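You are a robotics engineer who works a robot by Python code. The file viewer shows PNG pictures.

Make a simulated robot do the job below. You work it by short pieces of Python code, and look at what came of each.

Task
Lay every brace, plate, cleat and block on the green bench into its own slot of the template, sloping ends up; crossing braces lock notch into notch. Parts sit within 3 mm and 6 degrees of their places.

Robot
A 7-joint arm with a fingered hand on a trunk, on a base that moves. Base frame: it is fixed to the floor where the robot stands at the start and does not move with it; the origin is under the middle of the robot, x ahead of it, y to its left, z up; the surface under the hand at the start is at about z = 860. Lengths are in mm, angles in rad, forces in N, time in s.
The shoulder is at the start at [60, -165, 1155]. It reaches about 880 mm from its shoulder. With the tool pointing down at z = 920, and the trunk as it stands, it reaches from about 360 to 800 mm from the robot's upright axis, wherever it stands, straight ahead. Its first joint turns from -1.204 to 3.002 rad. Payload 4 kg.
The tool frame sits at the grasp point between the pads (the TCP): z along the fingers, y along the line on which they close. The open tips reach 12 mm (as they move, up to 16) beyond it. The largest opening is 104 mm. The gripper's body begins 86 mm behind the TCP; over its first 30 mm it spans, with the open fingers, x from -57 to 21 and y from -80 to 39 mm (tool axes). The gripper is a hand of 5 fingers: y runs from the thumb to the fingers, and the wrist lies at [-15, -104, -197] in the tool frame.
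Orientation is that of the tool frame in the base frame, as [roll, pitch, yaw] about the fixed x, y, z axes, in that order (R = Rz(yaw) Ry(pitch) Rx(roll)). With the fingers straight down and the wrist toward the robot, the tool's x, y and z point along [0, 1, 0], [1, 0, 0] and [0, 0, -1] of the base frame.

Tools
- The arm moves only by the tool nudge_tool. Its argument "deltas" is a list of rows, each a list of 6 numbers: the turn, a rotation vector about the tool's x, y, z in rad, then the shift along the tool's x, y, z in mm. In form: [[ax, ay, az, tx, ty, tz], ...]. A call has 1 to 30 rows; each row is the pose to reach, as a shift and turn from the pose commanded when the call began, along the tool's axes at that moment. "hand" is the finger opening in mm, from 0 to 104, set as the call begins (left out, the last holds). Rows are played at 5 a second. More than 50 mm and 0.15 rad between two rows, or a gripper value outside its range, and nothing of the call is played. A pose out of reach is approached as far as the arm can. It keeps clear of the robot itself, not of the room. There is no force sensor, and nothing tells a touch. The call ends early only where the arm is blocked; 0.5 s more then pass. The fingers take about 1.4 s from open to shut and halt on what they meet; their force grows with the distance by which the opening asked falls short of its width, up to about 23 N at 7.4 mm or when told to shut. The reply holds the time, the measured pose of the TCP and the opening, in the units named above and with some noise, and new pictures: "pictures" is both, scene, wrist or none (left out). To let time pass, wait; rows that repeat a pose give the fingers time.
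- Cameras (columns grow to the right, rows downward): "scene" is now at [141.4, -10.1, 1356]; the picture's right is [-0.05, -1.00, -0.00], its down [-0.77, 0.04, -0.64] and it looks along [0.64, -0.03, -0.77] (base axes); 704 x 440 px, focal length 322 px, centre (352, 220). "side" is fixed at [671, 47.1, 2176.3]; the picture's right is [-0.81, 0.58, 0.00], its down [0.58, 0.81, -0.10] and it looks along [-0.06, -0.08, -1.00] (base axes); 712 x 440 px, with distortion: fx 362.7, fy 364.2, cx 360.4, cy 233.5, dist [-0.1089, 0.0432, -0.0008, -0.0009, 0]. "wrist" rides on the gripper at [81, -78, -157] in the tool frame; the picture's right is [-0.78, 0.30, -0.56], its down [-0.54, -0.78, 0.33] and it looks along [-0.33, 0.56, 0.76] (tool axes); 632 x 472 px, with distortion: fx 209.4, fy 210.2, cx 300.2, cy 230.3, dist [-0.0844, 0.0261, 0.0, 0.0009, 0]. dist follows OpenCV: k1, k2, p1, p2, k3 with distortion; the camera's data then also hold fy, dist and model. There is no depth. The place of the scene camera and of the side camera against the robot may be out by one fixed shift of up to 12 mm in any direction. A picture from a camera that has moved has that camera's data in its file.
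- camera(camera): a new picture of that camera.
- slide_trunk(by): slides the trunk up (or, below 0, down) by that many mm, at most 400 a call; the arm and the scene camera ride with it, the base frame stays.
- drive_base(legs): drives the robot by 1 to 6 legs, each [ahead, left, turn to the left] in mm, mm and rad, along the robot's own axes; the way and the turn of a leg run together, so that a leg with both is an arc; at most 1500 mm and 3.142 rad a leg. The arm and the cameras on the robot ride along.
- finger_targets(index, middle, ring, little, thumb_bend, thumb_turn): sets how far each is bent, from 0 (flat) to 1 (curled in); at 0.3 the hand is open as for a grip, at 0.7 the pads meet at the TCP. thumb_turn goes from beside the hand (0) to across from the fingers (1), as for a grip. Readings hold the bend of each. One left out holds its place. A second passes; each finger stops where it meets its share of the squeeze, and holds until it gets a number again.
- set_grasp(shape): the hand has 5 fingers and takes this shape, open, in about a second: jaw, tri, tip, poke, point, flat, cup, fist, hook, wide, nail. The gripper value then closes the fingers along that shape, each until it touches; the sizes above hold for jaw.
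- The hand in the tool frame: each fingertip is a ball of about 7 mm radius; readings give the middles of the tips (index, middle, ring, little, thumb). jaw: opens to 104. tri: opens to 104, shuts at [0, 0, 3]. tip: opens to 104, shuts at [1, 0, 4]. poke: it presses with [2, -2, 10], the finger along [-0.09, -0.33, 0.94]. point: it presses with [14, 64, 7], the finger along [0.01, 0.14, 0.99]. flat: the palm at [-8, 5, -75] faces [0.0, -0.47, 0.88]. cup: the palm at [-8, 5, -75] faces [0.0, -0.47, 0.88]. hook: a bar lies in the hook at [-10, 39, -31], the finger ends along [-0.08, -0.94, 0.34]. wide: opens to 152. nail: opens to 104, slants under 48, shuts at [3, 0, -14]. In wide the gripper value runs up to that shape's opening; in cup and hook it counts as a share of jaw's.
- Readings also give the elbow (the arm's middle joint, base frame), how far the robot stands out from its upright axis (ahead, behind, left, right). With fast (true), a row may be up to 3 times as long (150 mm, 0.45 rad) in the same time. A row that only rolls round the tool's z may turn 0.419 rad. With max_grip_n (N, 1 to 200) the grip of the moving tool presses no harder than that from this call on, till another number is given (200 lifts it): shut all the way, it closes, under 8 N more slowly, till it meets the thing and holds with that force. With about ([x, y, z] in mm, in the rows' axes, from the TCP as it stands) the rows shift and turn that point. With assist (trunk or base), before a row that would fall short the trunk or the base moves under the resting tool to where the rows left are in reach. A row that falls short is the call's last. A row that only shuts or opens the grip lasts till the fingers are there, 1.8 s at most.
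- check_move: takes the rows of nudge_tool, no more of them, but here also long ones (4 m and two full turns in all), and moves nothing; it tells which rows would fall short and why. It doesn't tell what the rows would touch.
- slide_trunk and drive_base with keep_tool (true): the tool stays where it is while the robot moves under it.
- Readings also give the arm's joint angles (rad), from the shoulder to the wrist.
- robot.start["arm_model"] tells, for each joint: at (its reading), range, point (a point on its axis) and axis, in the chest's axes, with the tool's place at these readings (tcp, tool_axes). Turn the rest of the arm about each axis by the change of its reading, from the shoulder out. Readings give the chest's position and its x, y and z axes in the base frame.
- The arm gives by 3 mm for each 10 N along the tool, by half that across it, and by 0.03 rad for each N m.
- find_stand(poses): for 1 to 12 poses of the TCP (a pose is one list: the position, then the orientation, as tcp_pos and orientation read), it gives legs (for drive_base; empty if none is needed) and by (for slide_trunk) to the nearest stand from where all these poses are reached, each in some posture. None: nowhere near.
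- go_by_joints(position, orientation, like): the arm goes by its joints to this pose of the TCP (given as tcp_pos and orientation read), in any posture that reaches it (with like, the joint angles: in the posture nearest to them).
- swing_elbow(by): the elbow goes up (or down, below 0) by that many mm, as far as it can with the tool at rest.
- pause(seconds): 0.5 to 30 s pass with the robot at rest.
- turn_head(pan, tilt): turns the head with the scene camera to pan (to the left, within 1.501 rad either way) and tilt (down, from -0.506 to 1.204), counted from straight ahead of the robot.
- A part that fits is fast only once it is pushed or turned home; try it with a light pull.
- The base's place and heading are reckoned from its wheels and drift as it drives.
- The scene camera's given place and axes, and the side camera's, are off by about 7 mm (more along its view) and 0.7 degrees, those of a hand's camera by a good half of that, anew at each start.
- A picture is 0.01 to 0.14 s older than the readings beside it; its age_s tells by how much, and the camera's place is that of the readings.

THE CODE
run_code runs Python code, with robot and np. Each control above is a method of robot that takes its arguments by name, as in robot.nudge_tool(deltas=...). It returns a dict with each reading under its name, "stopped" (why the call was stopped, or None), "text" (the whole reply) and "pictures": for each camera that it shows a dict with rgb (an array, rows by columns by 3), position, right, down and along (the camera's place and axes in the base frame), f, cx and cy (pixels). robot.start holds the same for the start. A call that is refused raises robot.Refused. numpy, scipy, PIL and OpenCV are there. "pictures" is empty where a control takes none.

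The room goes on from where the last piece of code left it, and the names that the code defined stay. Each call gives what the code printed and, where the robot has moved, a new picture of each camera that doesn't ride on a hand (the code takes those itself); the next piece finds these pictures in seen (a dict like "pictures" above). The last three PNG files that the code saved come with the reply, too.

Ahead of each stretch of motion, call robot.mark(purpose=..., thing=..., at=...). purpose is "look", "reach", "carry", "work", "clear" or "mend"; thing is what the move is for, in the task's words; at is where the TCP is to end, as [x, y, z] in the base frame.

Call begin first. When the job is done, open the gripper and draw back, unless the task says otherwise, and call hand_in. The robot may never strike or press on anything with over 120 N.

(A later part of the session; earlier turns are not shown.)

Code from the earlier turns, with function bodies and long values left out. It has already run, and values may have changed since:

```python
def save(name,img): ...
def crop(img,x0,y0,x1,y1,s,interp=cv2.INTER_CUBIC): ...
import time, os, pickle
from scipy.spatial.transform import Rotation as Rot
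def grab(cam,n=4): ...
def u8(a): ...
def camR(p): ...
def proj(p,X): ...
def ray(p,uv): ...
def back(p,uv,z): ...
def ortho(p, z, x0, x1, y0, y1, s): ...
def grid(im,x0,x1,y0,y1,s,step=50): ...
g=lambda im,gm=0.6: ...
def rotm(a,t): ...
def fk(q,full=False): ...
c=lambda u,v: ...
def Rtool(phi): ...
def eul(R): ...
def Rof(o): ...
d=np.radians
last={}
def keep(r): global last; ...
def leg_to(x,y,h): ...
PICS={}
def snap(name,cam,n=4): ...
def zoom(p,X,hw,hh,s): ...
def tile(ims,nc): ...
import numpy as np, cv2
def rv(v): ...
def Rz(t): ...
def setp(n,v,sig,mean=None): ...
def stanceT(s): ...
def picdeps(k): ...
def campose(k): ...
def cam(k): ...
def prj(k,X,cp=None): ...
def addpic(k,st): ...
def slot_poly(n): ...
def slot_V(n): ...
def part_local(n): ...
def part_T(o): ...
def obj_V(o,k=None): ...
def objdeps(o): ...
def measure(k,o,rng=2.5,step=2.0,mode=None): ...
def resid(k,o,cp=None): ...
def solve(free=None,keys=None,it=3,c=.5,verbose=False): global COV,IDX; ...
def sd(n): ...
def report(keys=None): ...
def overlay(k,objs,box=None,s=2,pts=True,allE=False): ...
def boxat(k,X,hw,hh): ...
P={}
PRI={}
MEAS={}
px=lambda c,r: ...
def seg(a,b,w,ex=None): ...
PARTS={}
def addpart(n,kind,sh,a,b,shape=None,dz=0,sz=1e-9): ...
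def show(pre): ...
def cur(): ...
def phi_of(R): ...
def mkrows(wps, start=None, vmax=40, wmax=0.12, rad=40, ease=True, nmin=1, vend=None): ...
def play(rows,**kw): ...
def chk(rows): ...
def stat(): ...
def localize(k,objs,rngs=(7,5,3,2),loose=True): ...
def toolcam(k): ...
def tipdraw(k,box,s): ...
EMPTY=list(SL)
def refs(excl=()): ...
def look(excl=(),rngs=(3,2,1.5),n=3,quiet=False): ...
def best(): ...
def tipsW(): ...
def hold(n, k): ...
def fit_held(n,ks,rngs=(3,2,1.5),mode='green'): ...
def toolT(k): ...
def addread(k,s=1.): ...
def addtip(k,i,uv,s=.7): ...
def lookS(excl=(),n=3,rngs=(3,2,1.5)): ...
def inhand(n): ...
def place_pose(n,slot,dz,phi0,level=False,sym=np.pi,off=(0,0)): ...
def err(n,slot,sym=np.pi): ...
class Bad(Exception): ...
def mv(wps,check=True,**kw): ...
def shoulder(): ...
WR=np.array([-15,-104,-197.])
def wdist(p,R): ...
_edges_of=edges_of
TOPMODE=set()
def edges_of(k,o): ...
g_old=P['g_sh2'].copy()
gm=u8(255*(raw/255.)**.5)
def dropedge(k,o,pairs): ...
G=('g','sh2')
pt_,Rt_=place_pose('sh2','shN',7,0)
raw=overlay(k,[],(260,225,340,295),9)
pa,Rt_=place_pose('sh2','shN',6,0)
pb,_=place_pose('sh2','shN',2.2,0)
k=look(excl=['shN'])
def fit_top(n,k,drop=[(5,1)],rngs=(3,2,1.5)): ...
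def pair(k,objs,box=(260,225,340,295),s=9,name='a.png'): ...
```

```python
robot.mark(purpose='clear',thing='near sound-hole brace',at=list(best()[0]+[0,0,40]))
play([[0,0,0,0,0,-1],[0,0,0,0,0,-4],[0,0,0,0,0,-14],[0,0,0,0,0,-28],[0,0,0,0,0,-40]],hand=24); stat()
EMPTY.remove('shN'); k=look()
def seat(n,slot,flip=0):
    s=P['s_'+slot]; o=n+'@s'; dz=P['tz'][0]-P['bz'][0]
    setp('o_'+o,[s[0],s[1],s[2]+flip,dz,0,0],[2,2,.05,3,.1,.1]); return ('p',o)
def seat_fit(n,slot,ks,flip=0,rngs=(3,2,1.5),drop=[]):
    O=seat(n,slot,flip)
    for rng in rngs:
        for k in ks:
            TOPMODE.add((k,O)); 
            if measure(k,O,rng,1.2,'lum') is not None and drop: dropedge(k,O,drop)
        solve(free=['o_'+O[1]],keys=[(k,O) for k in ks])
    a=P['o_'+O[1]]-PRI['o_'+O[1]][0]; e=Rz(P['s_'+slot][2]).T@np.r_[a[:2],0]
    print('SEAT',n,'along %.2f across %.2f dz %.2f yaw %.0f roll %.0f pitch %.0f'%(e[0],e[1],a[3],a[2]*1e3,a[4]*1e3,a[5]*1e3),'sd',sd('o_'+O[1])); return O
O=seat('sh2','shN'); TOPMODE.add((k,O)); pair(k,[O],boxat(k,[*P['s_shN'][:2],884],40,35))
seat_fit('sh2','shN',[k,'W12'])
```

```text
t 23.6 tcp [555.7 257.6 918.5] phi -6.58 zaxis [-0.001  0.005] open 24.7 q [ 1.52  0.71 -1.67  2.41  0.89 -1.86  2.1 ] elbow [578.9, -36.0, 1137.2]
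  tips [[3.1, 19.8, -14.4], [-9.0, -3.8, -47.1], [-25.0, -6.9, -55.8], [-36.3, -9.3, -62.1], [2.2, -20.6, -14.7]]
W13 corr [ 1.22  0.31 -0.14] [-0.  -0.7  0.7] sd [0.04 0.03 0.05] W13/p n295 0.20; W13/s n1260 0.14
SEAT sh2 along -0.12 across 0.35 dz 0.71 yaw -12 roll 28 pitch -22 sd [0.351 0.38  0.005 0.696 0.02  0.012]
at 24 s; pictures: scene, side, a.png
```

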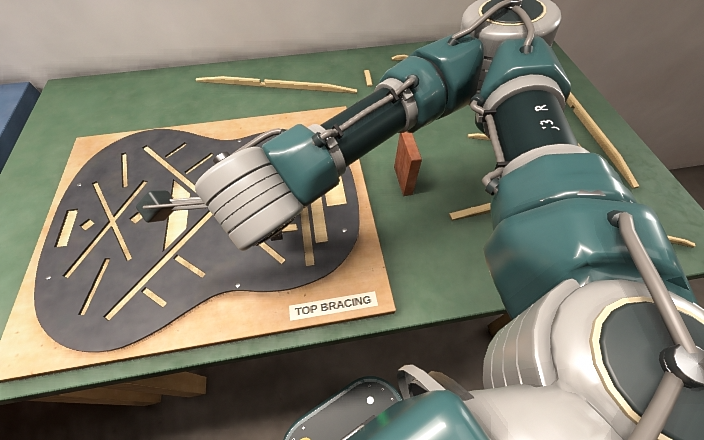

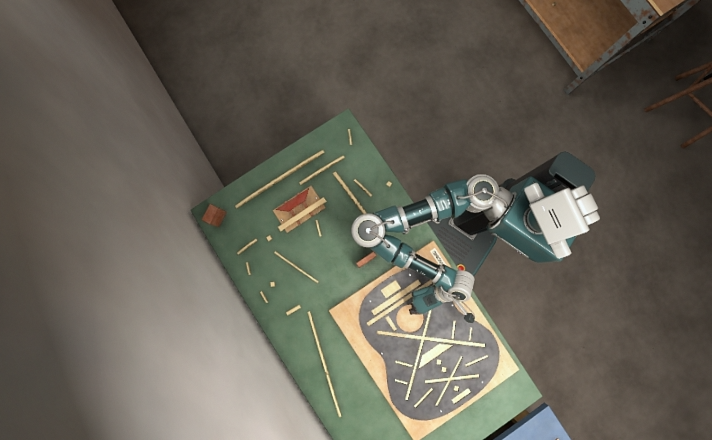

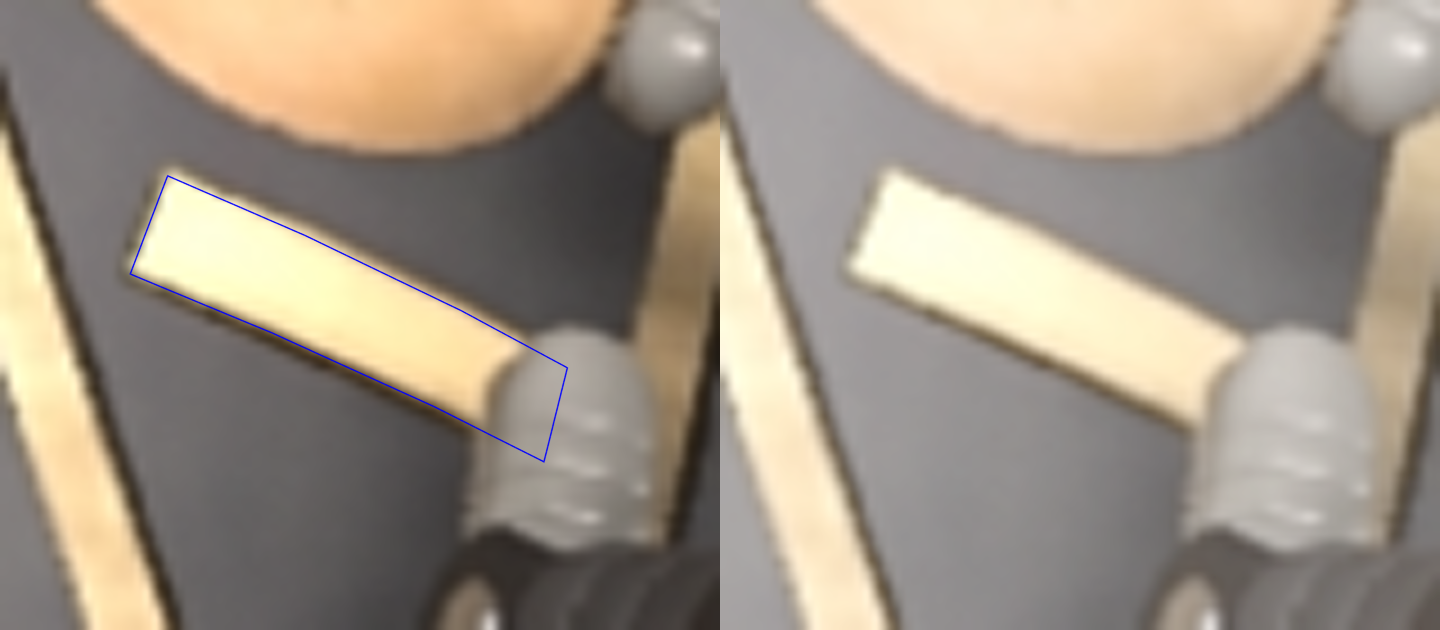

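```python
a0=best(); keep(robot.pause(seconds=0.5)); k=look(); a1=best(); print('drift',a1[0]-a0[0],Rot.from_matrix(a1[1]@a0[1].T).as_rotvec()*1e3, 'reading',cur()[0]-a1[0])
print(robot.check_move(deltas=[[0,0,0,0,0,-10]]).keys())
for k_ in PICS:
    if PICS[k_]['cam']=='wrist' and 'p_'+k_ in PRI and k_!='W7': PRI['p_'+k_][1][:]=[.7]*3+[.0015]*3
for k_ in('W9','W10','W11','W13'): addread(k_)
def gkeys(): return [q for q in MEAS if q[1][0]=='s' or (q[1][0]=='p' and '@' not in q[1][1])]
t0=time.time(); solve(keys=gkeys(),it=2,c=.4); print(time.time()-t0)
show(('m_','tc','st1','tz','bz','b_','p_W','s_','h_'))
```

```text
W14 corr [ 1.55  0.94 -0.13] [-0.  -0.5  0.8] sd [0.04 0.03 0.05] W14/p n293 0.24; W14/s n1228 0.15
drift [ 0.233  0.711 -0.083] [-0.147  0.251  0.172] reading [-0.563  0.223  0.574]
dict_keys(['stopped', 'text', 'every row is in reach', 'fingertips at the last pose, as now bent (base frame)', 'pictures'])
12.087522745132446
st1 [ 0.555 -2.717 -0.003 -0.    -0.     0.186] +- [0.67 0.6  0.   0.   0.   0.47]
m_wrist [-0.123  0.476 -2.91   0.007  0.002 -0.002 -0.003 -0.024  0.066] +- [0.44 0.41 0.8  0.   0.   0.   0.   0.13 0.09]
m_scene [ 0.513 -6.428 -5.37   0.003 -0.004 -0.007  0.001  0.536  0.057] +- [0.57 0.6  1.11 0.   0.   0.   0.   0.22 0.33]
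m_side [-0.542 -0.823 -7.755 -0.008 -0.001  0.003 -0.     0.007 -0.002] +- [4.04 3.41 2.84 0.   0.   0.   0.   0.49 0.49]
b_wrist [ 0.099 -0.022] +- [0.02 0.02]
b_scene [ 0.121 -0.096] +- [0.01 0.02]
b_side [ 0.028 -0.068] +- [0.04 0.04]
p_W0 [-0.149  0.05  -0.64   0.002 -0.002 -0.001] +- [0.47 0.47 0.45 0.   0.   0.  ]
p_W1 [-0.502 -0.129  0.136  0.001 -0.001 -0.   ] +- [0.34 0.35 0.27 0.   0.   0.  ]
s_X1 [647.035 384.668  -2.462 390.934   9.183] +- [0.97 0.8  0.   0.49 0.06]
s_X2 [601.899 386.258   2.39  390.845  11.65 ] +- [0.96 0.78 0.   0.48 0.07]
s_x1 [636.827 543.046  -2.689 195.861   7.605] +- [1.19 0.9  0.   1.   0.12]
s_x2 [623.522 543.689   2.618 196.18    9.697] +- [1.13 0.88 0.   0.55 0.12]
s_T [618.369 216.824   3.106 276.943  13.533] +- [0.81 0.71 0.   0.34 0.08]
s_pops [617.507 193.807   3.106 200.795  19.636] +- [0.79 0.7  0.   0.29 0.07]
s_neck [616.415 158.813   3.105  64.574  34.623] +- [0.76 0.69 0.   0.12 0.08]
s_tail [632.569 611.69    3.106  72.637  18.492] +- [1.2  0.92 0.   0.51 0.21]
s_shF [685.936 257.59   -1.609  56.513  12.668] +- [0.85 0.77 0.   0.29 0.13]
s_shN [553.92  262.139  -1.608  56.358  12.562] +- [0.84 0.74 0.01 0.51 0.22]
s_toneF [745.258 536.758  -2.97   88.107   8.514] +- [1.15 0.93 0.   0.57 0.09]
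s_toneN [514.959 544.955   2.898  88.119   8.509] +- [1.15 0.84 0.   0.71 0.16]
s_fsF [775.836 445.     -0.89   46.964   8.339] +- [1.06 0.92 0.01 0.55 0.22]
s_flF [731.808 399.348  -0.891  63.162   8.064] +- [1.   0.87 0.   0.52 0.15]
s_fsN [477.714 455.718  -2.322  46.491   7.501] +- [1.02 0.8  0.01 0.56 0.16]
s_flN [518.331 406.857  -2.322  62.579   7.695] +- [0.96 0.75 0.   0.11 0.03]
s_bridge [626.204 430.771   3.107 149.531  32.74   74.456] +- [1.   0.8  0.   0.26 0.07 0.21]
s_c1 [631.565 579.741  -2.37   16.468  16.522] +- [1.17 0.93 0.04 0.51 0.48]
s_c2 [628.716 499.858  -2.391  16.22   16.663] +- [1.06 0.84 0.01 0.12 0.07]
s_c3 [627.484 467.847  -2.389  16.356  16.69 ] +- [1.03 0.83 0.01 0.13 0.09]
tz [879.679   3.978] +- [0.92 0.08]
bz [860.087] +- [0.92]
h_XA [389.524   8.342  14.993   4.954  72.196   1.077] +- [0.77 0.22 0.13 0.19 1.41 0.35]
h_XB [388.449  10.502  15.037   5.17   70.816   1.39 ] +- [0.89 0.19 0.13 0.21 1.38 0.36]
h_xa [195.449   5.819  12.17    5.049  60.922   0.585] +- [0.38 0.17 0.17 0.13 1.18 0.25]
h_xb [193.737   9.323  11.926   4.712  62.559   1.143] +- [0.69 0.18 0.58 0.21 5.51 0.78]
h_T [275.866  11.414  15.661   5.907  82.026   1.604] +- [0.49 0.1  0.9  0.19 7.59 0.9 ]
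h_tone [87.767  6.157 12.859  5.67  29.138  1.262] +- [0.34 0.15 0.23 0.16 1.03 0.32]
h_fl [61.654  6.194 10.512  5.034 21.298  1.19 ] +- [0.31 0.18 0.45 0.25 1.86 0.58]
h_fs [46.535  6.19  10.568  4.838 12.839  1.323] +- [0.52 0.63 0.34 0.5  1.73 0.82]
h_sh [55.618 11.874  6.242  4.355 17.043  0.01 ] +- [0.28 0.14 0.26 0.29 2.72 0.  ]
h_k [15.367 15.783  7.527] +- [0.18 0.14 0.13]
h_tail [71.551 17.798 98.096] +- [0.08 0.08 0.16]
h_neck [63.061 35.469 80.133] +- [0.31 0.72 3.06]
p_W2 [-0.488 -0.495  0.192  0.001 -0.001 -0.   ] +- [0.35 0.35 0.27 0.   0.   0.  ]
p_W3 [-0.235 -0.183  0.272 -0.     0.    -0.001] +- [0.25 0.24 0.22 0.   0.   0.  ]
p_W4 [ 0.208 -0.372  0.48   0.001  0.001 -0.001] +- [0.25 0.24 0.23 0.   0.   0.  ]
p_W5 [-0.201  0.231  0.216  0.001  0.001  0.   ] +- [0.25 0.24 0.23 0.   0.   0.  ]
p_W6 [0.121 0.147 0.445 0.001 0.002 0.001] +- [0.25 0.24 0.23 0.   0.   0.  ]
p_W7 [ 1.544  0.282 -0.449  0.001  0.     0.001] +- [0.25 0.25 0.23 0.   0.   0.  ]
p_W8 [-1.097 -0.64  -0.056 -0.     0.002 -0.001] +- [0.25 0.24 0.22 0.   0.   0.  ]
tc [ 1.773 -1.269 -1.01   0.007  0.002 -0.002] +- [0.4  0.42 0.77 0.   0.   0.  ]
p_W9 [ 0.795  0.404  0.009 -0.002 -0.001  0.001] +- [0.22 0.21 0.22 0.   0.   0.  ]
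p_W10 [ 0.557 -0.481 -0.913  0.     0.     0.001] +- [0.27 0.26 0.24 0.   0.   0.  ]
p_W11 [-0.671  0.481  0.367 -0.    -0.001 -0.001] +- [0.26 0.25 0.23 0.   0.   0.  ]
p_W12 [-0.765  0.282 -0.529  0.    -0.    -0.   ] +- [0.26 0.25 0.24 0.   0.   0.  ]
p_W13 [ 0.776 -0.109  0.059  0.    -0.     0.001] +- [0.26 0.25 0.23 0.   0.   0.  ]
p_W14 [ 1.088  0.528  0.066  0.    -0.     0.001] +- [0.26 0.25 0.23 0.   0.   0.  ]
at 24 s; pictures: scene, side
```

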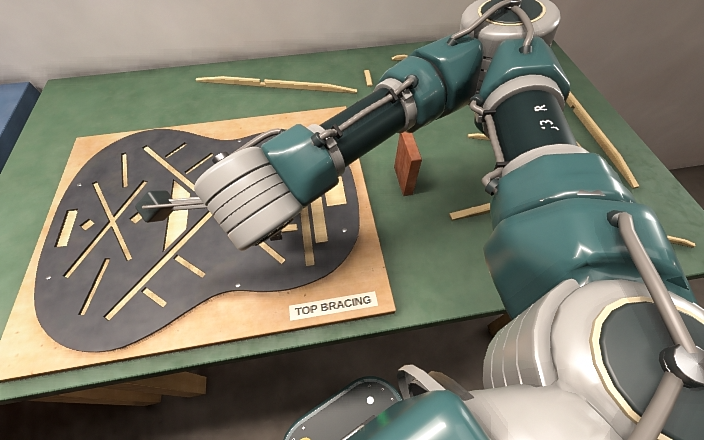

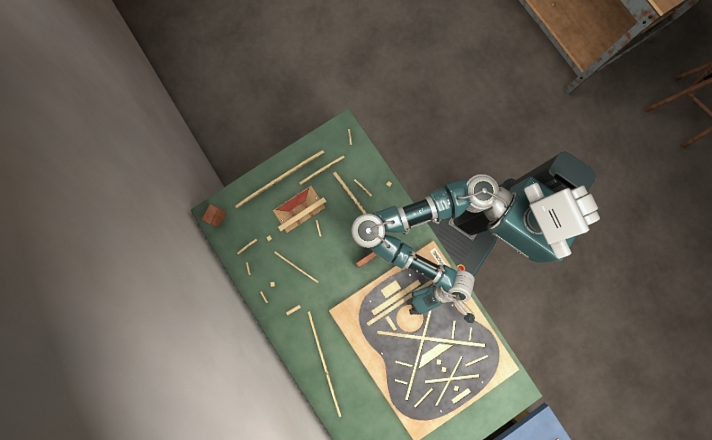

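```python
def probe():
    k=look(quiet=True,n=2); ks=lookS(n=2); p,R=best(); Rc,pc=campose(ks)
    print(last['time'],'hand',p.round(2),'nomcam',PICS[k]['position'],'read',last['tcp_pos'],'head',pc.round(2),'nom',PICS[ks]['position'],'chest',last['chest position'],last['robot x, y, heading'])
probe()
for i in range(3):
    keep(robot.pause(seconds=0.5)); probe()
```

```text
24.1 hand [555.61 257.92 917.86] nomcam [ 486.6  349.2 1074.3] read [554.6, 260.7, 918.1] head [ 270.15  197.96 1351.51] nom [ 267.8  201.1 1343.6] chest [142.7, 199.9, 1154.4] [136.7, 200.1, 0.348]
24.6 hand [555.61 257.9  917.8 ] nomcam [ 486.7  349.2 1074.3] read [554.6, 260.7, 918.0] head [ 270.16  197.95 1351.52] nom [ 267.8  201.1 1343.6] chest [142.7, 199.9, 1154.4] [136.7, 200.1, 0.348]
25.1 hand [555.65 257.9  917.84] nomcam [ 486.7  349.2 1074.3] read [554.7, 260.6, 918.0] head [ 270.16  197.96 1351.52] nom [ 267.8  201.1 1343.6] chest [142.7, 199.9, 1154.4] [136.7, 200.1, 0.348]
25.6 hand [555.66 257.88 917.84] nomcam [ 486.7  349.2 1074.3] read [554.7, 260.6, 918.0] head [ 270.16  197.96 1351.52] nom [ 267.8  201.1 1343.6] chest [142.7, 199.9, 1154.4] [136.7, 200.1, 0.348]
at 26 s; pictures: scene, side
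```

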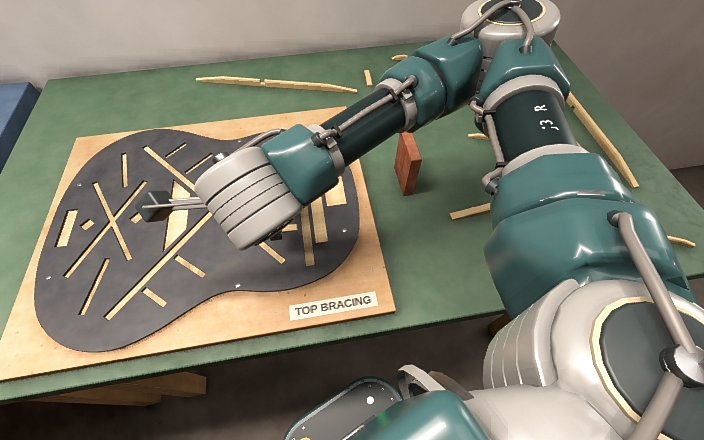

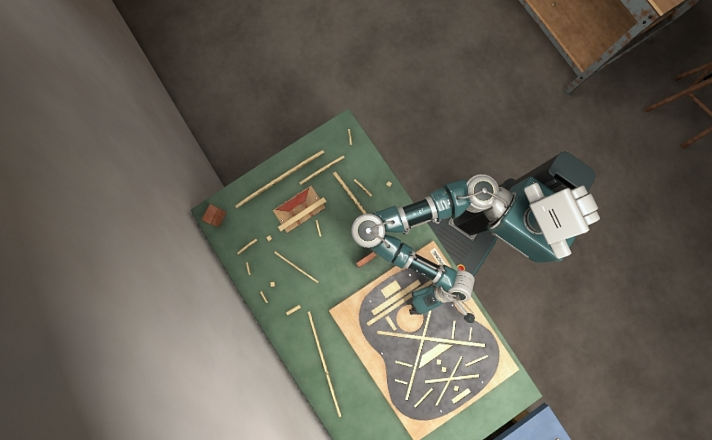

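```python
TALL={'tail':None,'neck':None}
def tall_xy():
    return [(P['o_'+n][:2] if TALL[n] is None else P['s_'+n][:2], (P['bz'][0] if TALL[n] is None else P['tz'][0])+P['h_'+n][2]) for n in TALL if n not in HELD]
HELD=[]
def arc(pe,Re,up0=30,up1=30,rmin=300,clear=30,reachr=120,start=None,zmin=None,dphi=None):
    p0,R0=start or best(); S=shoulder(); f0=phi_of(R0); df=(phi_of(Re)-f0+np.pi)%(2*np.pi)-np.pi if dphi is None else dphi
    w0=(p0+R0@WR-S)[:2]; w1=(pe+Re@WR-S)[:2]; a0=np.arctan2(w0[1],w0[0]); a1=np.arctan2(w1[1],w1[0]); r0=np.linalg.norm(w0); r1=np.linalg.norm(w1)
    wps=[(p0+[0,0,up0],R0)] if up0>0 else []
    za,zb=p0[2]+up0,pe[2]+up1; N=12; ts=np.linspace(0,1,N+1); Q=[]
    for t in ts:
        wl=w0+(w1-w0)*t; a=a0+(a1-a0)*t; r=r0+(r1-r0)*t; wa=r*np.array([np.cos(a),np.sin(a)]); w=(wl+wa)/2
        need=min(rmin,min(r0,r1)+ (rmin)*np.sin(np.pi*t)*.5); nw=np.linalg.norm(w)
        if nw<need: w*=need/nw
        Rr=Rtool(f0+df*t); Q.append([(S[:2]+w-(Rr@WR)[:2]),Rr])
    z=za+(zb-za)*ts+ 25*np.sin(np.pi*ts)
    if zmin: z=np.maximum(z,np.where((ts>0)&(ts<1),zmin,0))
    for xy,top in tall_xy():
        dd=np.array([np.linalg.norm(q[0]-xy) for q in Q]); z=np.maximum(z,np.where((ts>0)&(ts<1),top+clear-np.maximum(0,dd-reachr)*.6,0))
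    zh=z.copy(); zh[0]=za; zh[-1]=zb
    for i in range(N+1):      # upper concave hull
        for j in range(i+2,N+1):
            for m in range(i+1,j): zh[m]=max(zh[m],zh[i]+(zh[j]-zh[i])*(m-i)/(j-i))
    wps+=[(np.r_[Q[i][0],zh[i]],Q[i][1]) for i in range(1,N)]
    return wps+([(pe+[0,0,up1],Re)] if up1>0 else [])+[(pe,Re)]
def near_phi(a,phi0,sym=np.pi):
    f=a-np.pi/2; return f+np.round((phi0-f)/sym)*sym
def pick_pose(n,phi0,h,sym=np.pi,off=(2.5,-.8),along=0):
    o=P['o_'+n]; R=Rtool(near_phi(o[2],phi0,sym)); c=np.array([o[0],o[1],P['bz'][0]+o[3]+h])+along*np.array([np.cos(o[2]),np.sin(o[2]),0])
    return c-R@np.array([off[0],off[1],0]),R
def settle(excl=(),**kw):
    keep(robot.pause(seconds=0.5)); return look(excl,**kw)
for f in(18,108):
    pe,Re=pick_pose('k1',d(f),10,sym=np.pi/2); w=arc(pe,Re,up0=0); rows=mkrows(w,start=best()); print(f,len(rows),chk(rows)); print(np.array([q[0] for q in w]).round().T)
```

```text
18 24 would fall short: row 18, 19, 20, 21, 22, 23, 24 (row 18: joint 2 at its end (1 is at the shoulder); short by 29.0 mm and 0.017 rad; another posture of the arm reaches the last pose; with assist the robot looks for a place from which the rows are in reach)
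fingertips at the last pose, as now bent (base frame): [[413.0, -148.0, 885.0], [394.0, -167.0, 918.0], [396.0, -183.0, 927.0], [397.0, -194.0, 933.0], [375.0, -161.0, 886.0]]
[[ 602.  625.  644.  655.  654.  639.  611.  572.  528.  483.  439.  395.  395.]
 [ 249.  214.  169.  116.   57.   -4.  -60. -106. -141. -164. -177. -158. -158.]
 [ 936.  954.  972.  988.  988.  988.  988.  975.  956.  938.  919.  900.  870.]]
108 25 every row is in reach
fingertips at the last pose, as now bent (base frame): [[387.0, -135.0, 885.0], [405.0, -154.0, 918.0], [421.0, -152.0, 927.0], [433.0, -151.0, 933.0], [400.0, -173.0, 886.0]]
[[ 601.  619.  630.  631.  622.  601.  571.  534.  497.  466.  432.  396.  396.]
 [ 262.  240.  210.  174.  134.   94.   54.   18.  -19.  -63. -109. -155. -155.]
 [ 932.  946.  960.  974.  988.  988.  988.  988.  977.  951.  926.  900.  870.]]
at 26 s; pictures: scene, side
```

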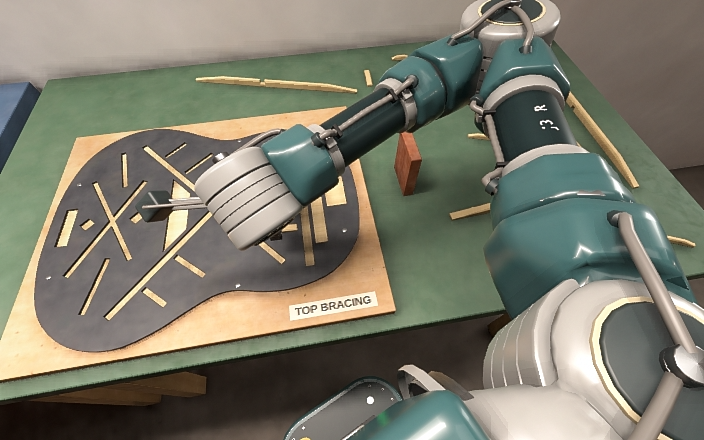

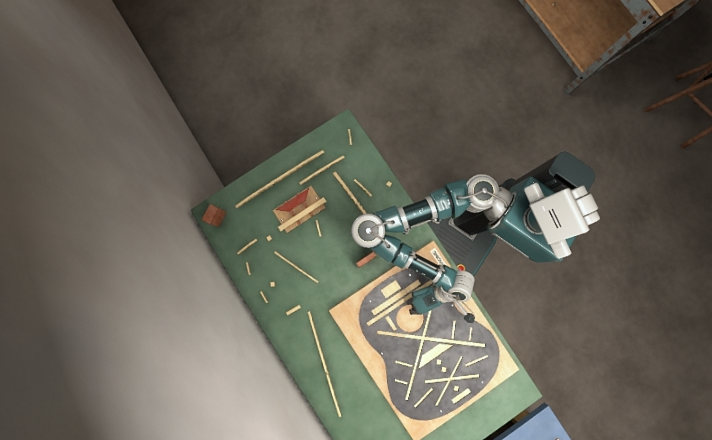

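```python
pe,Re=pick_pose('k1',d(108),6,sym=np.pi/2)
robot.mark(purpose='reach',thing='near cleat',at=list(pe-[0,0,12]))
mv(arc(pe,Re,up0=0),hand=27); stat(); k=settle(excl=['k1'])
def refit(n,k,rngs=(3,2,1.5),mode='green'):
    O=('p',n); old=P['o_'+n].copy(); sv=[a.copy() for a in PRI['o_'+n]]
    for rng in rngs:
        measure(k,O,rng,1.2,mode); solve(free=['o_'+n],keys=[(k,O)],c=max(.4,rng/4))
    print('refit',n,(P['o_'+n]-old).round(3),end=' '); report([(k,O)])
refit('k1',k); print('off',best()[0]-pe)
pair(k,[('p','k1')])
```

```text
t 31.6 tcp [ 395.6 -155.3  867.6] phi 107.23 zaxis [ 0.005 -0.002] open 26.8 q [ 1.68  2.37 -1.87  2.06  2.01 -1.57 -1.86] elbow [125.8, -247.0, 1119.4]
  tips [[2.3, 20.2, -14.2], [-9.0, -3.8, -47.1], [-25.0, -6.9, -55.8], [-36.3, -9.3, -62.1], [2.4, -20.3, -15.3]]
W19 corr [-1.33 -0.65 -2.1 ] [ 1.1 -0.6 -2.3] sd [0.21 0.17 0.24] W19/p n151 0.42; W19/s n119 0.36
refit k1 [ 1.076  0.027 -0.     0.     0.     0.   ] W19/p n28 0.18
off [ 0.772 -1.231  0.676]
at 32 s; pictures: scene, side, a.png
```

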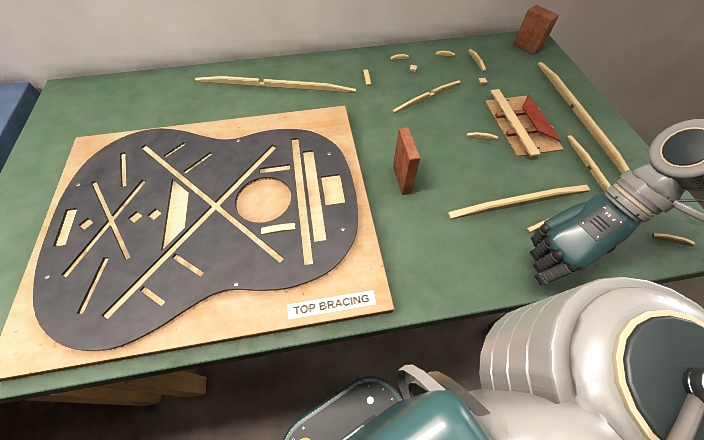

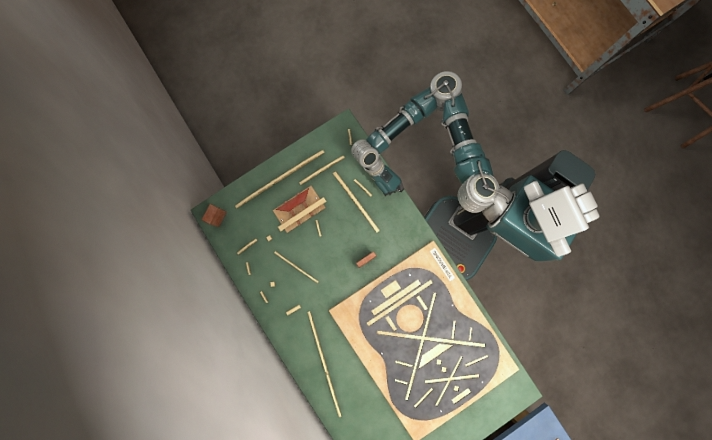

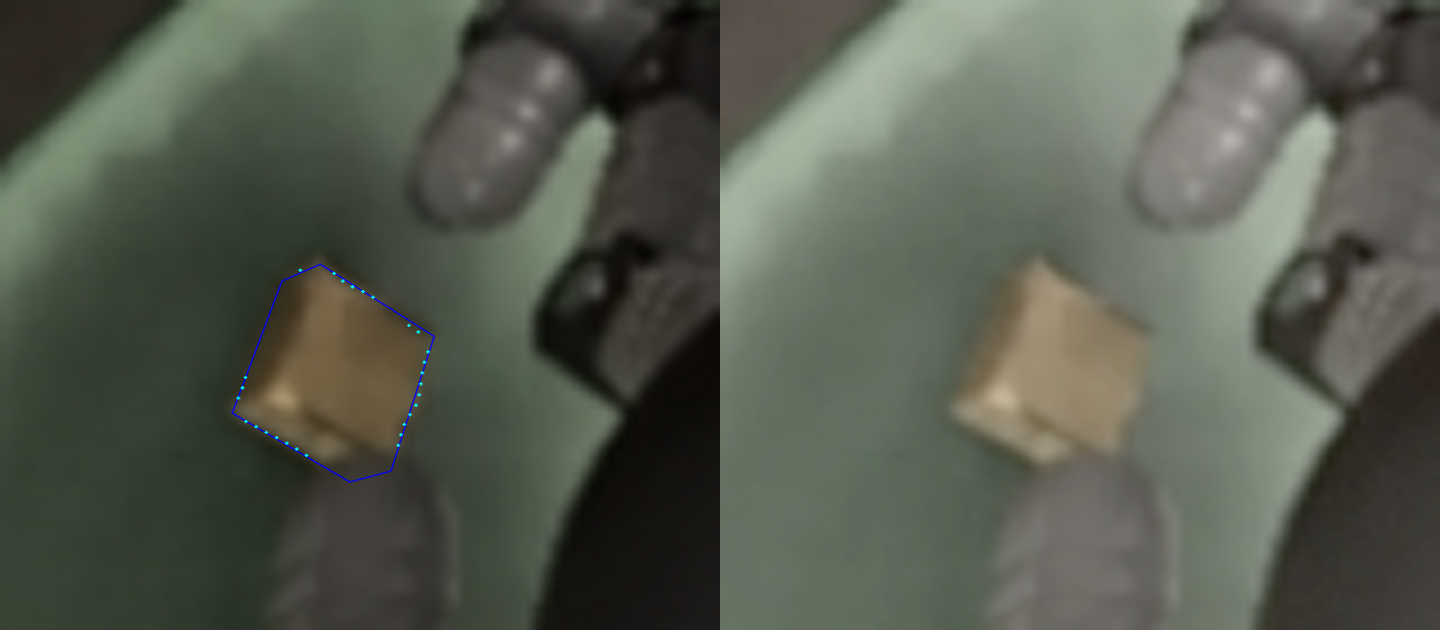

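```python
print([ (k_,(toolT(k_)[1][2]-P['bz'][0]).round(2)) for k_ in('W5','W6','W7')])
pe,Re=pick_pose('k1',d(108),-6.5,sym=np.pi/2,off=(2.6,-.3))
mv([(pe+[0,0,4],Re),(pe,Re)],vmax=6,rad=0); stat(); print('z over bench',cur()[0][2]-P['bz'][0])
r=play([[0,0,0,0,0,0]],hand=0,max_grip_n=5); stat()
kg=look(excl=['k1'],quiet=True); hold('k1',kg); print(P['g_k1'])
robot.mark(purpose='carry',thing='near cleat',at=[627,468,880])
play([[0,0,0,0,0,-8*i] for i in range(1,5)]); stat()
k=look(); PRI['g_k1'][0][2]=P['g_k1'][2]=-6; fit_held('k1',[k])
pair(k,[('g','k1')]); pair(kg,[('g','k1')],name='b.png')
```

```text
[('W5', np.float64(-4.88)), ('W6', np.float64(-6.49)), ('W7', np.float64(-5.31))]
t 33.1 tcp [ 397.  -154.5  852.7] phi 107.23 zaxis [ 0.005 -0.002] open 27.1 q [ 1.69  2.36 -1.92  2.05  1.99 -1.54 -1.87] elbow [126.5, -245.2, 1120.5]
  tips [[3.0, 18.7, -13.8], [-9.0, -3.8, -47.1], [-25.0, -6.9, -55.8], [-36.3, -9.3, -62.1], [2.4, -20.3, -15.3]]
z over bench -7.420870147862729
t 34.6 tcp [ 397.1 -154.5  853. ] phi 107.23 zaxis [ 0.005 -0.002] open 11.2 q [ 1.69  2.36 -1.92  2.05  1.99 -1.54 -1.87] elbow [126.5, -245.2, 1120.5]
  tips [[4.6, 12.1, -13.6], [-8.5, -4.5, -52.1], [-25.2, -7.1, -60.0], [-35.8, -6.7, -66.4], [3.3, -15.6, -14.6]]
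[ 4.102  0.006 -7.697  0.     0.     0.   ]
t 35.9 tcp [ 396.8 -153.8  886.6] phi 107.23 zaxis [-0.002 -0.007] open 11.1 q [ 1.67  2.37 -1.81  2.08  2.04 -1.62 -1.82] elbow [121.7, -243.8, 1123.0]
  tips [[2.9, 12.3, -13.4], [-8.4, -3.2, -56.6], [-24.7, -4.5, -63.7], [-36.3, -6.1, -69.2], [2.4, -14.2, -15.5]]
W21 corr [-0.18 -0.2  -0.75] [ 0.2 -1.4 -0.4] sd [0.2  0.18 0.25] W21/p n153 0.28; W21/s n113 0.29
in hand [ 3.13 -0.82 -6.  ] [-1.  1.  2.] sd [1.97 2.31 0.7 ] [ 50.  50. 100.] W21/g n1 0.04
at 36 s; pictures: scene, side, a.png, b.png
```

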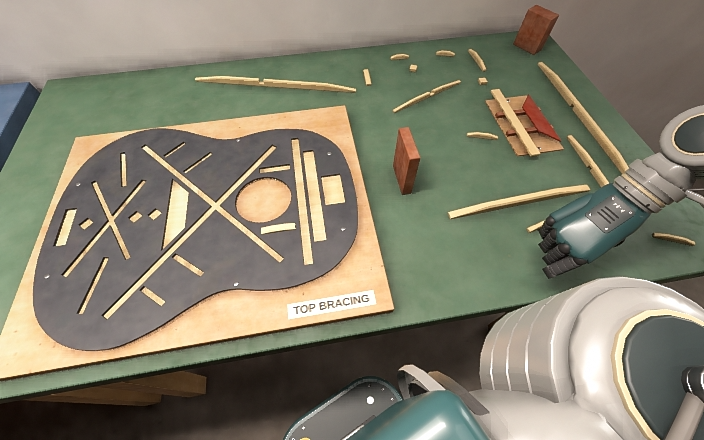

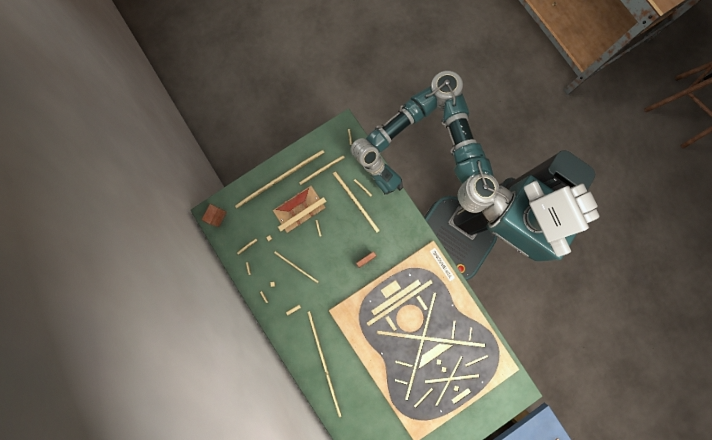

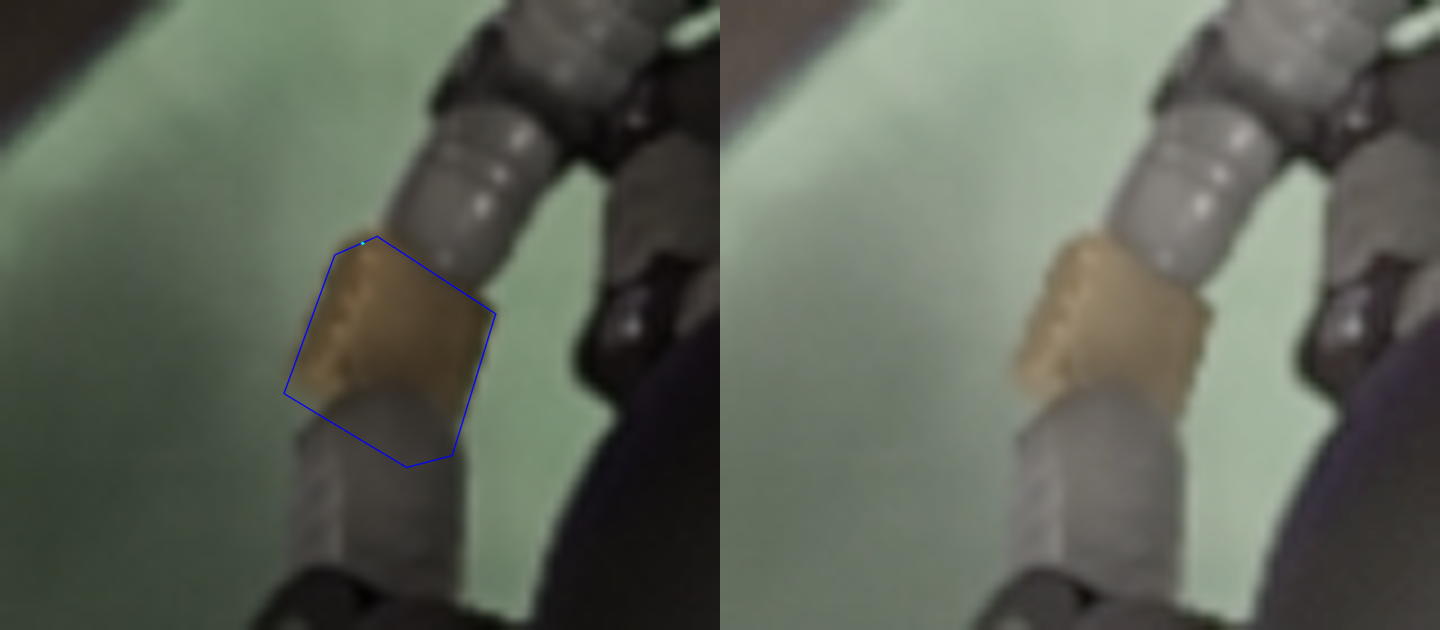

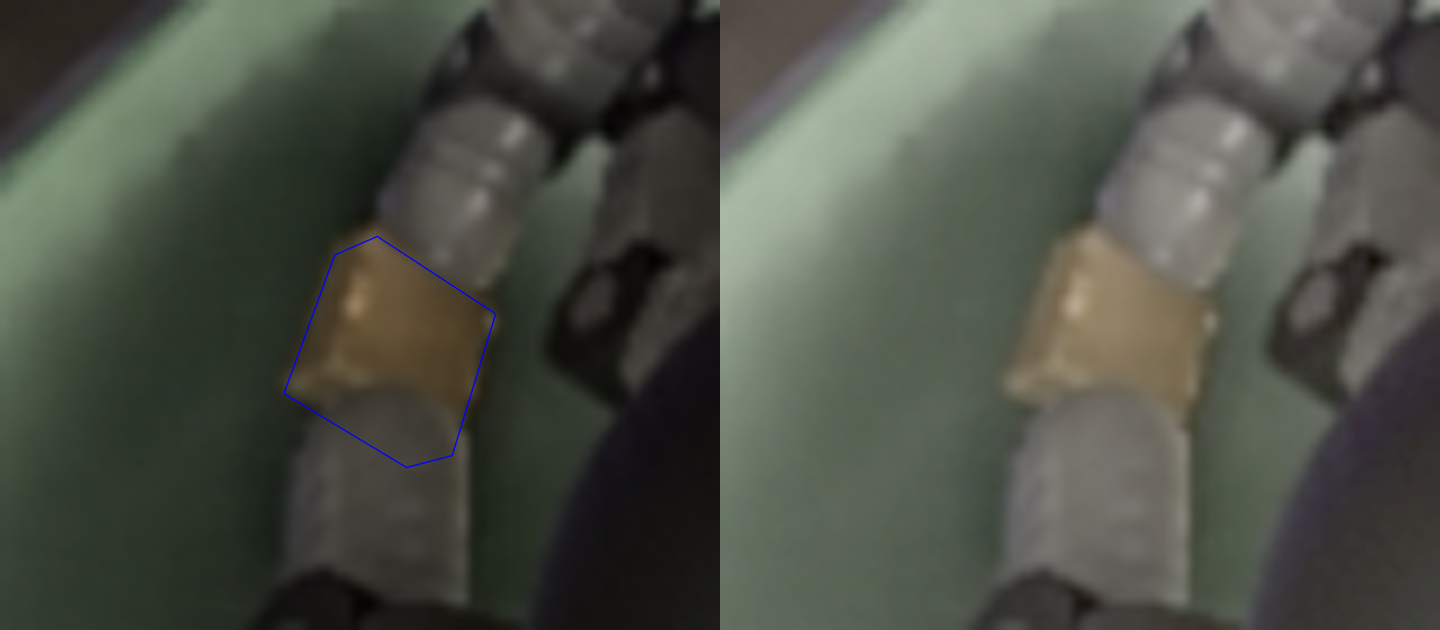

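```python
src=open('vis.py').read()
m_src=src[src.index('def measure('):src.index('def resid(')].replace("(g[a,gi]>7)&(ci[:,0]>ci[:,1])&(ci[:,0]>ci[:,2]+18)&(co[:,1]>co[:,0]+3)&(co[:,1]>co[:,2]+6)","(g[a,gi]>3.5)&(ci[:,0]>ci[:,1])&(ci[:,0]>ci[:,2]+14)&(co[:,1]>co[:,0]+2)&(co[:,1]>co[:,2]+4)")
exec(m_src)
PRI['g_k1'][0][:3]=P['g_k1'][:3]=[3,-.5,-7.2]; fit_held('k1',[k]); pair(k,[('g','k1')],name='b.png')
for f in(43,133):
    pe,Re=place_pose('k1','c3',10,d(f),sym=np.pi/2); rows=mkrows(arc(pe,Re,up0=0,up1=20),start=best()); print(f,len(rows),chk(rows)[:200])
```

```text
in hand [ 3.08 -0.86 -6.99] [ 23.  39. 104.] sd [0.4  0.47 0.68] [44. 45. 31.] W21/g n21 0.29
43 26 every row is in reach
fingertips at the last pose, as now bent (base frame): [[635.0, 481.0, 898.0], [635.0, 461.0, 942.0], [645.0, 449.0, 949.0], [654.0, 441.0, 954.0], [618.0, 461.0, 900.0]]
133 26 every row is in reach
fingertips at the last pose, as now bent (base frame): [[617.0, 479.0, 898.0], [636.0, 479.0, 942.0], [648.0, 489.0, 949.0], [657.0, 498.0, 954.0], [637.0, 462.0, 900.0]]
at 36 s; pictures: scene, side, b.png
```

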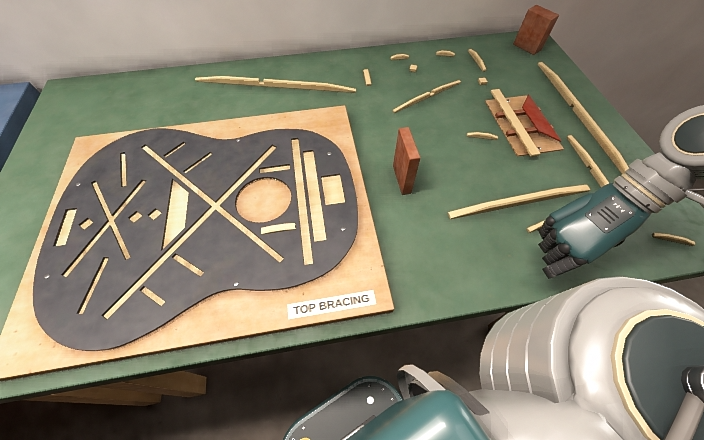

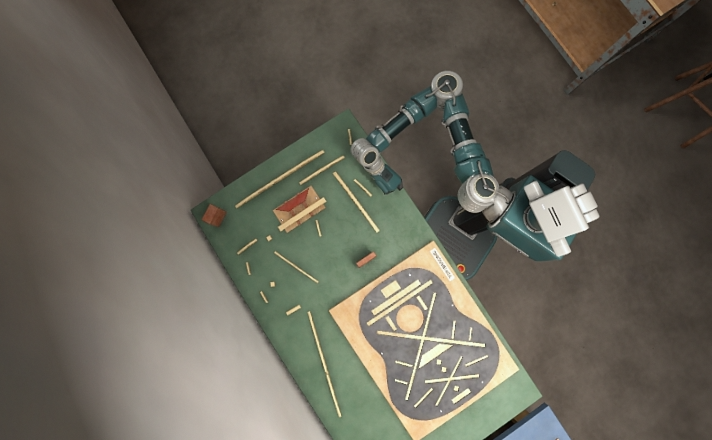

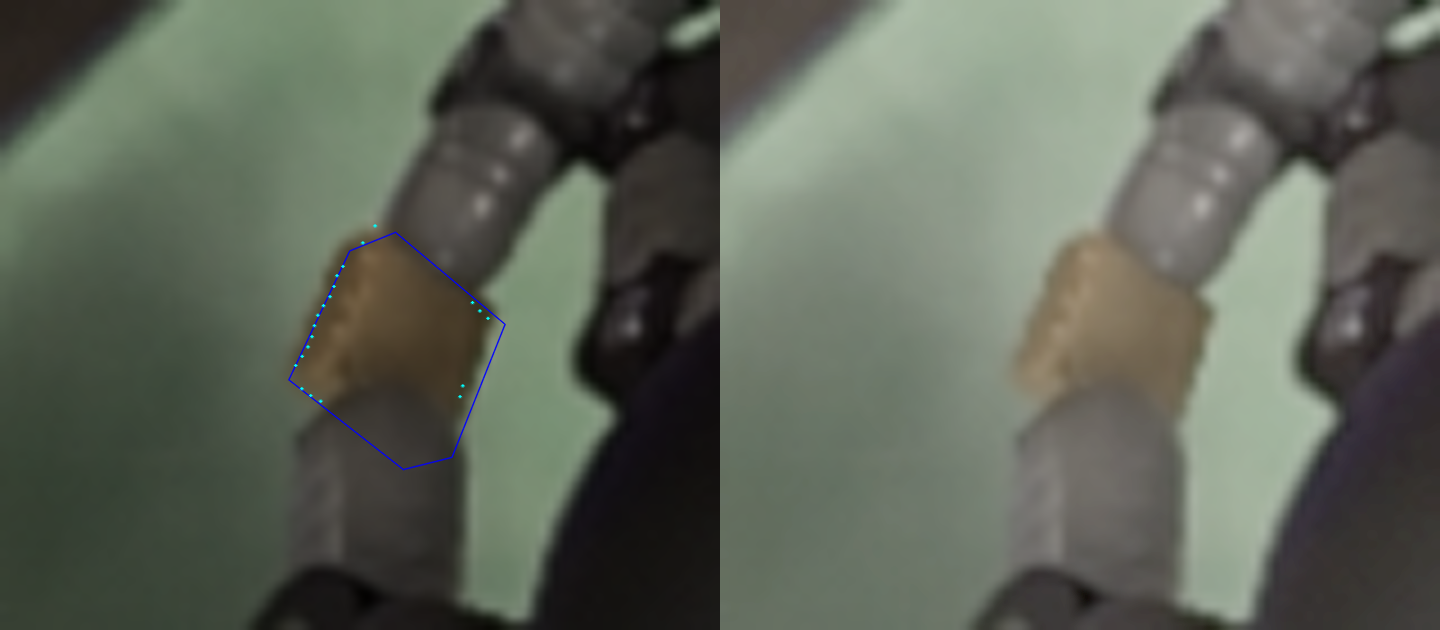

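```python
P['g_k1'][:]=PRI['g_k1'][0][:]=[3,-.7,-7.2,0,0,0]
pe,Re=place_pose('k1','c3',9,d(133),sym=np.pi/2)
robot.mark(purpose='carry',thing='near cleat',at=list(pe-[0,0,5]))
mv(arc(pe,Re,up0=0,up1=20)); stat(); k=settle(excl=['c3']); ks=lookS(excl=['c3']); err('k1','c3',np.pi/2)
pair(k,[('g','k1'),('s','c3')]); pair(ks,[('g','k1'),('s','c3')],boxat(ks,pe,25,22),14,'b.png')
```

```text
t 42.2 tcp [629.5 470.3 885. ] phi 132.84 zaxis [-0.002  0.007] open 11.2 q [ 1.48  0.28 -1.67  1.17  2.16 -1.15 -1.25] elbow [590.0, 113.7, 1131.0]
  tips [[4.1, 12.1, -14.4], [-8.4, -3.2, -56.6], [-24.7, -4.5, -63.7], [-36.3, -6.1, -69.2], [1.8, -13.9, -15.1]]
W22 corr [ 0.19 -0.28 -0.78] [2.7 0.8 0.3] sd [0.02 0.02 0.04] W22/s n1182 0.16
ERR along 0.00 across 2.78 height 10.83 yaw -6.4 mrad; pitch -2 roll 8
at 43 s; pictures: scene, side, a.png, b.png
```

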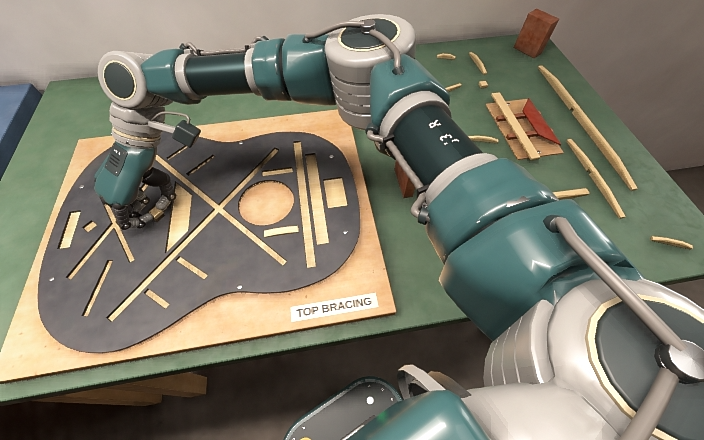

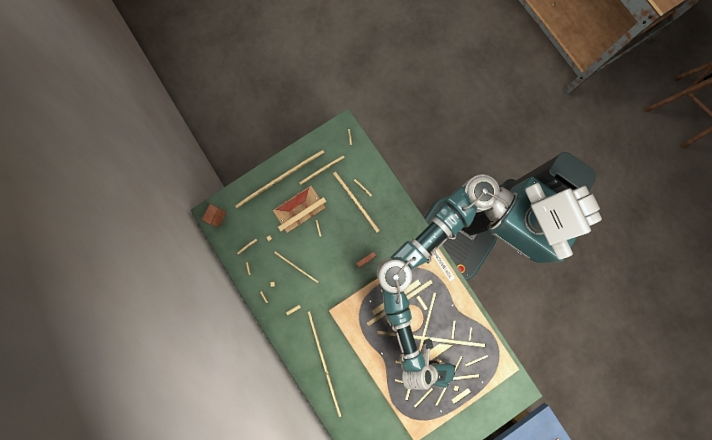

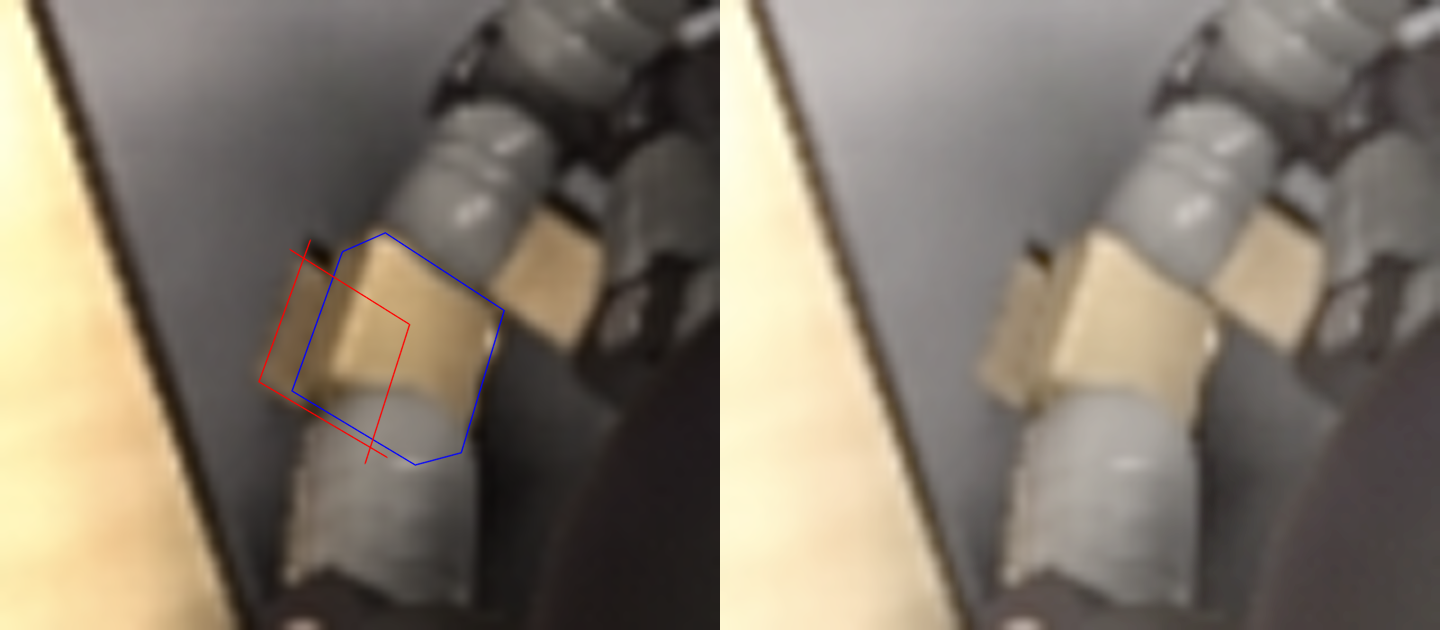

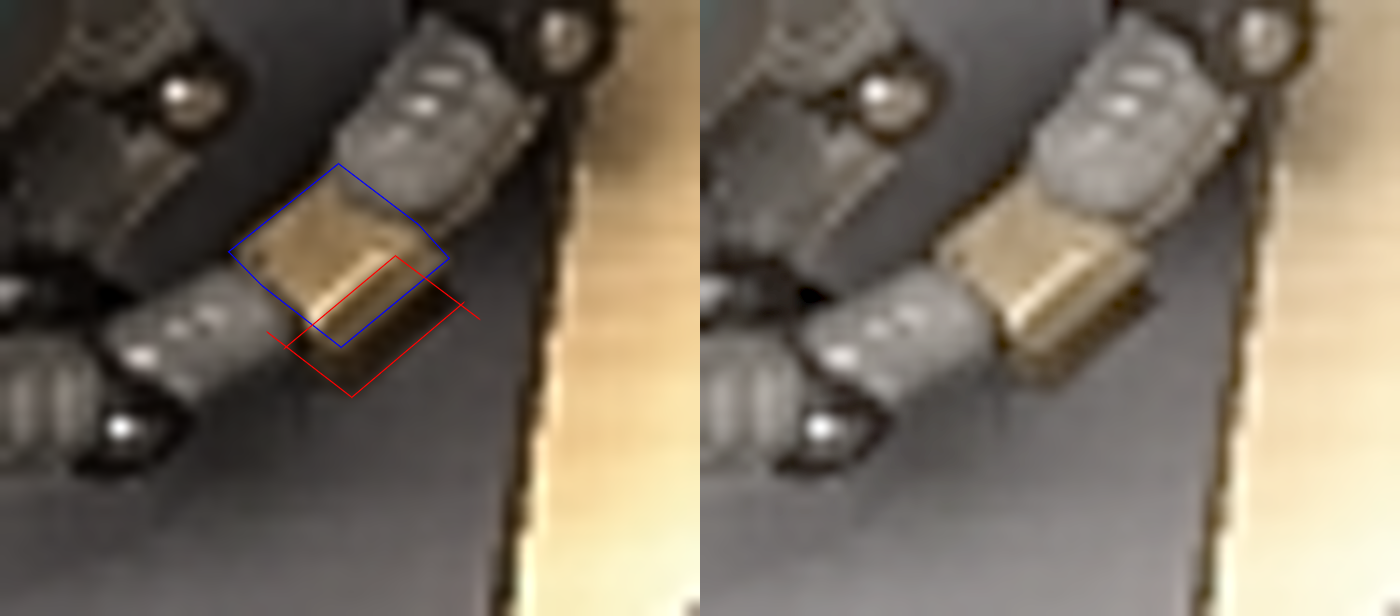

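```python
G=('g','k1'); PRI['g_k1'][1][:]=[2,1.5,1.,.08,.08,.08]
hk=P['h_k'].copy(); P['h_k'][:]=[15,15,7.3]
for kk in(k,ks): TOPMODE.add((kk,G))
for rng in(2,1.5,1.2):
    for kk in(k,ks): measure(kk,G,rng,1.0,'lum')
    solve(free=['g_k1'],keys=[(k,G),(ks,G)],c=.4)
print(P['g_k1'],sd('g_k1')); report([(k,G),(ks,G)]); err('k1','c3',np.pi/2)
pair(k,[G]); pair(ks,[G],boxat(ks,pe,25,22),14,'b.png')
```

```text
[ 2.347 -1.035 -7.07   0.076 -0.132  0.048] [0.394 0.341 0.504 0.029 0.027 0.022]
W22/g n42 0.25; S10/g n21 0.40
ERR along -0.65 across 3.11 height 10.70 yaw -51.0 mrad; pitch 131 roll -64
at 43 s; pictures: a.png, b.png
```

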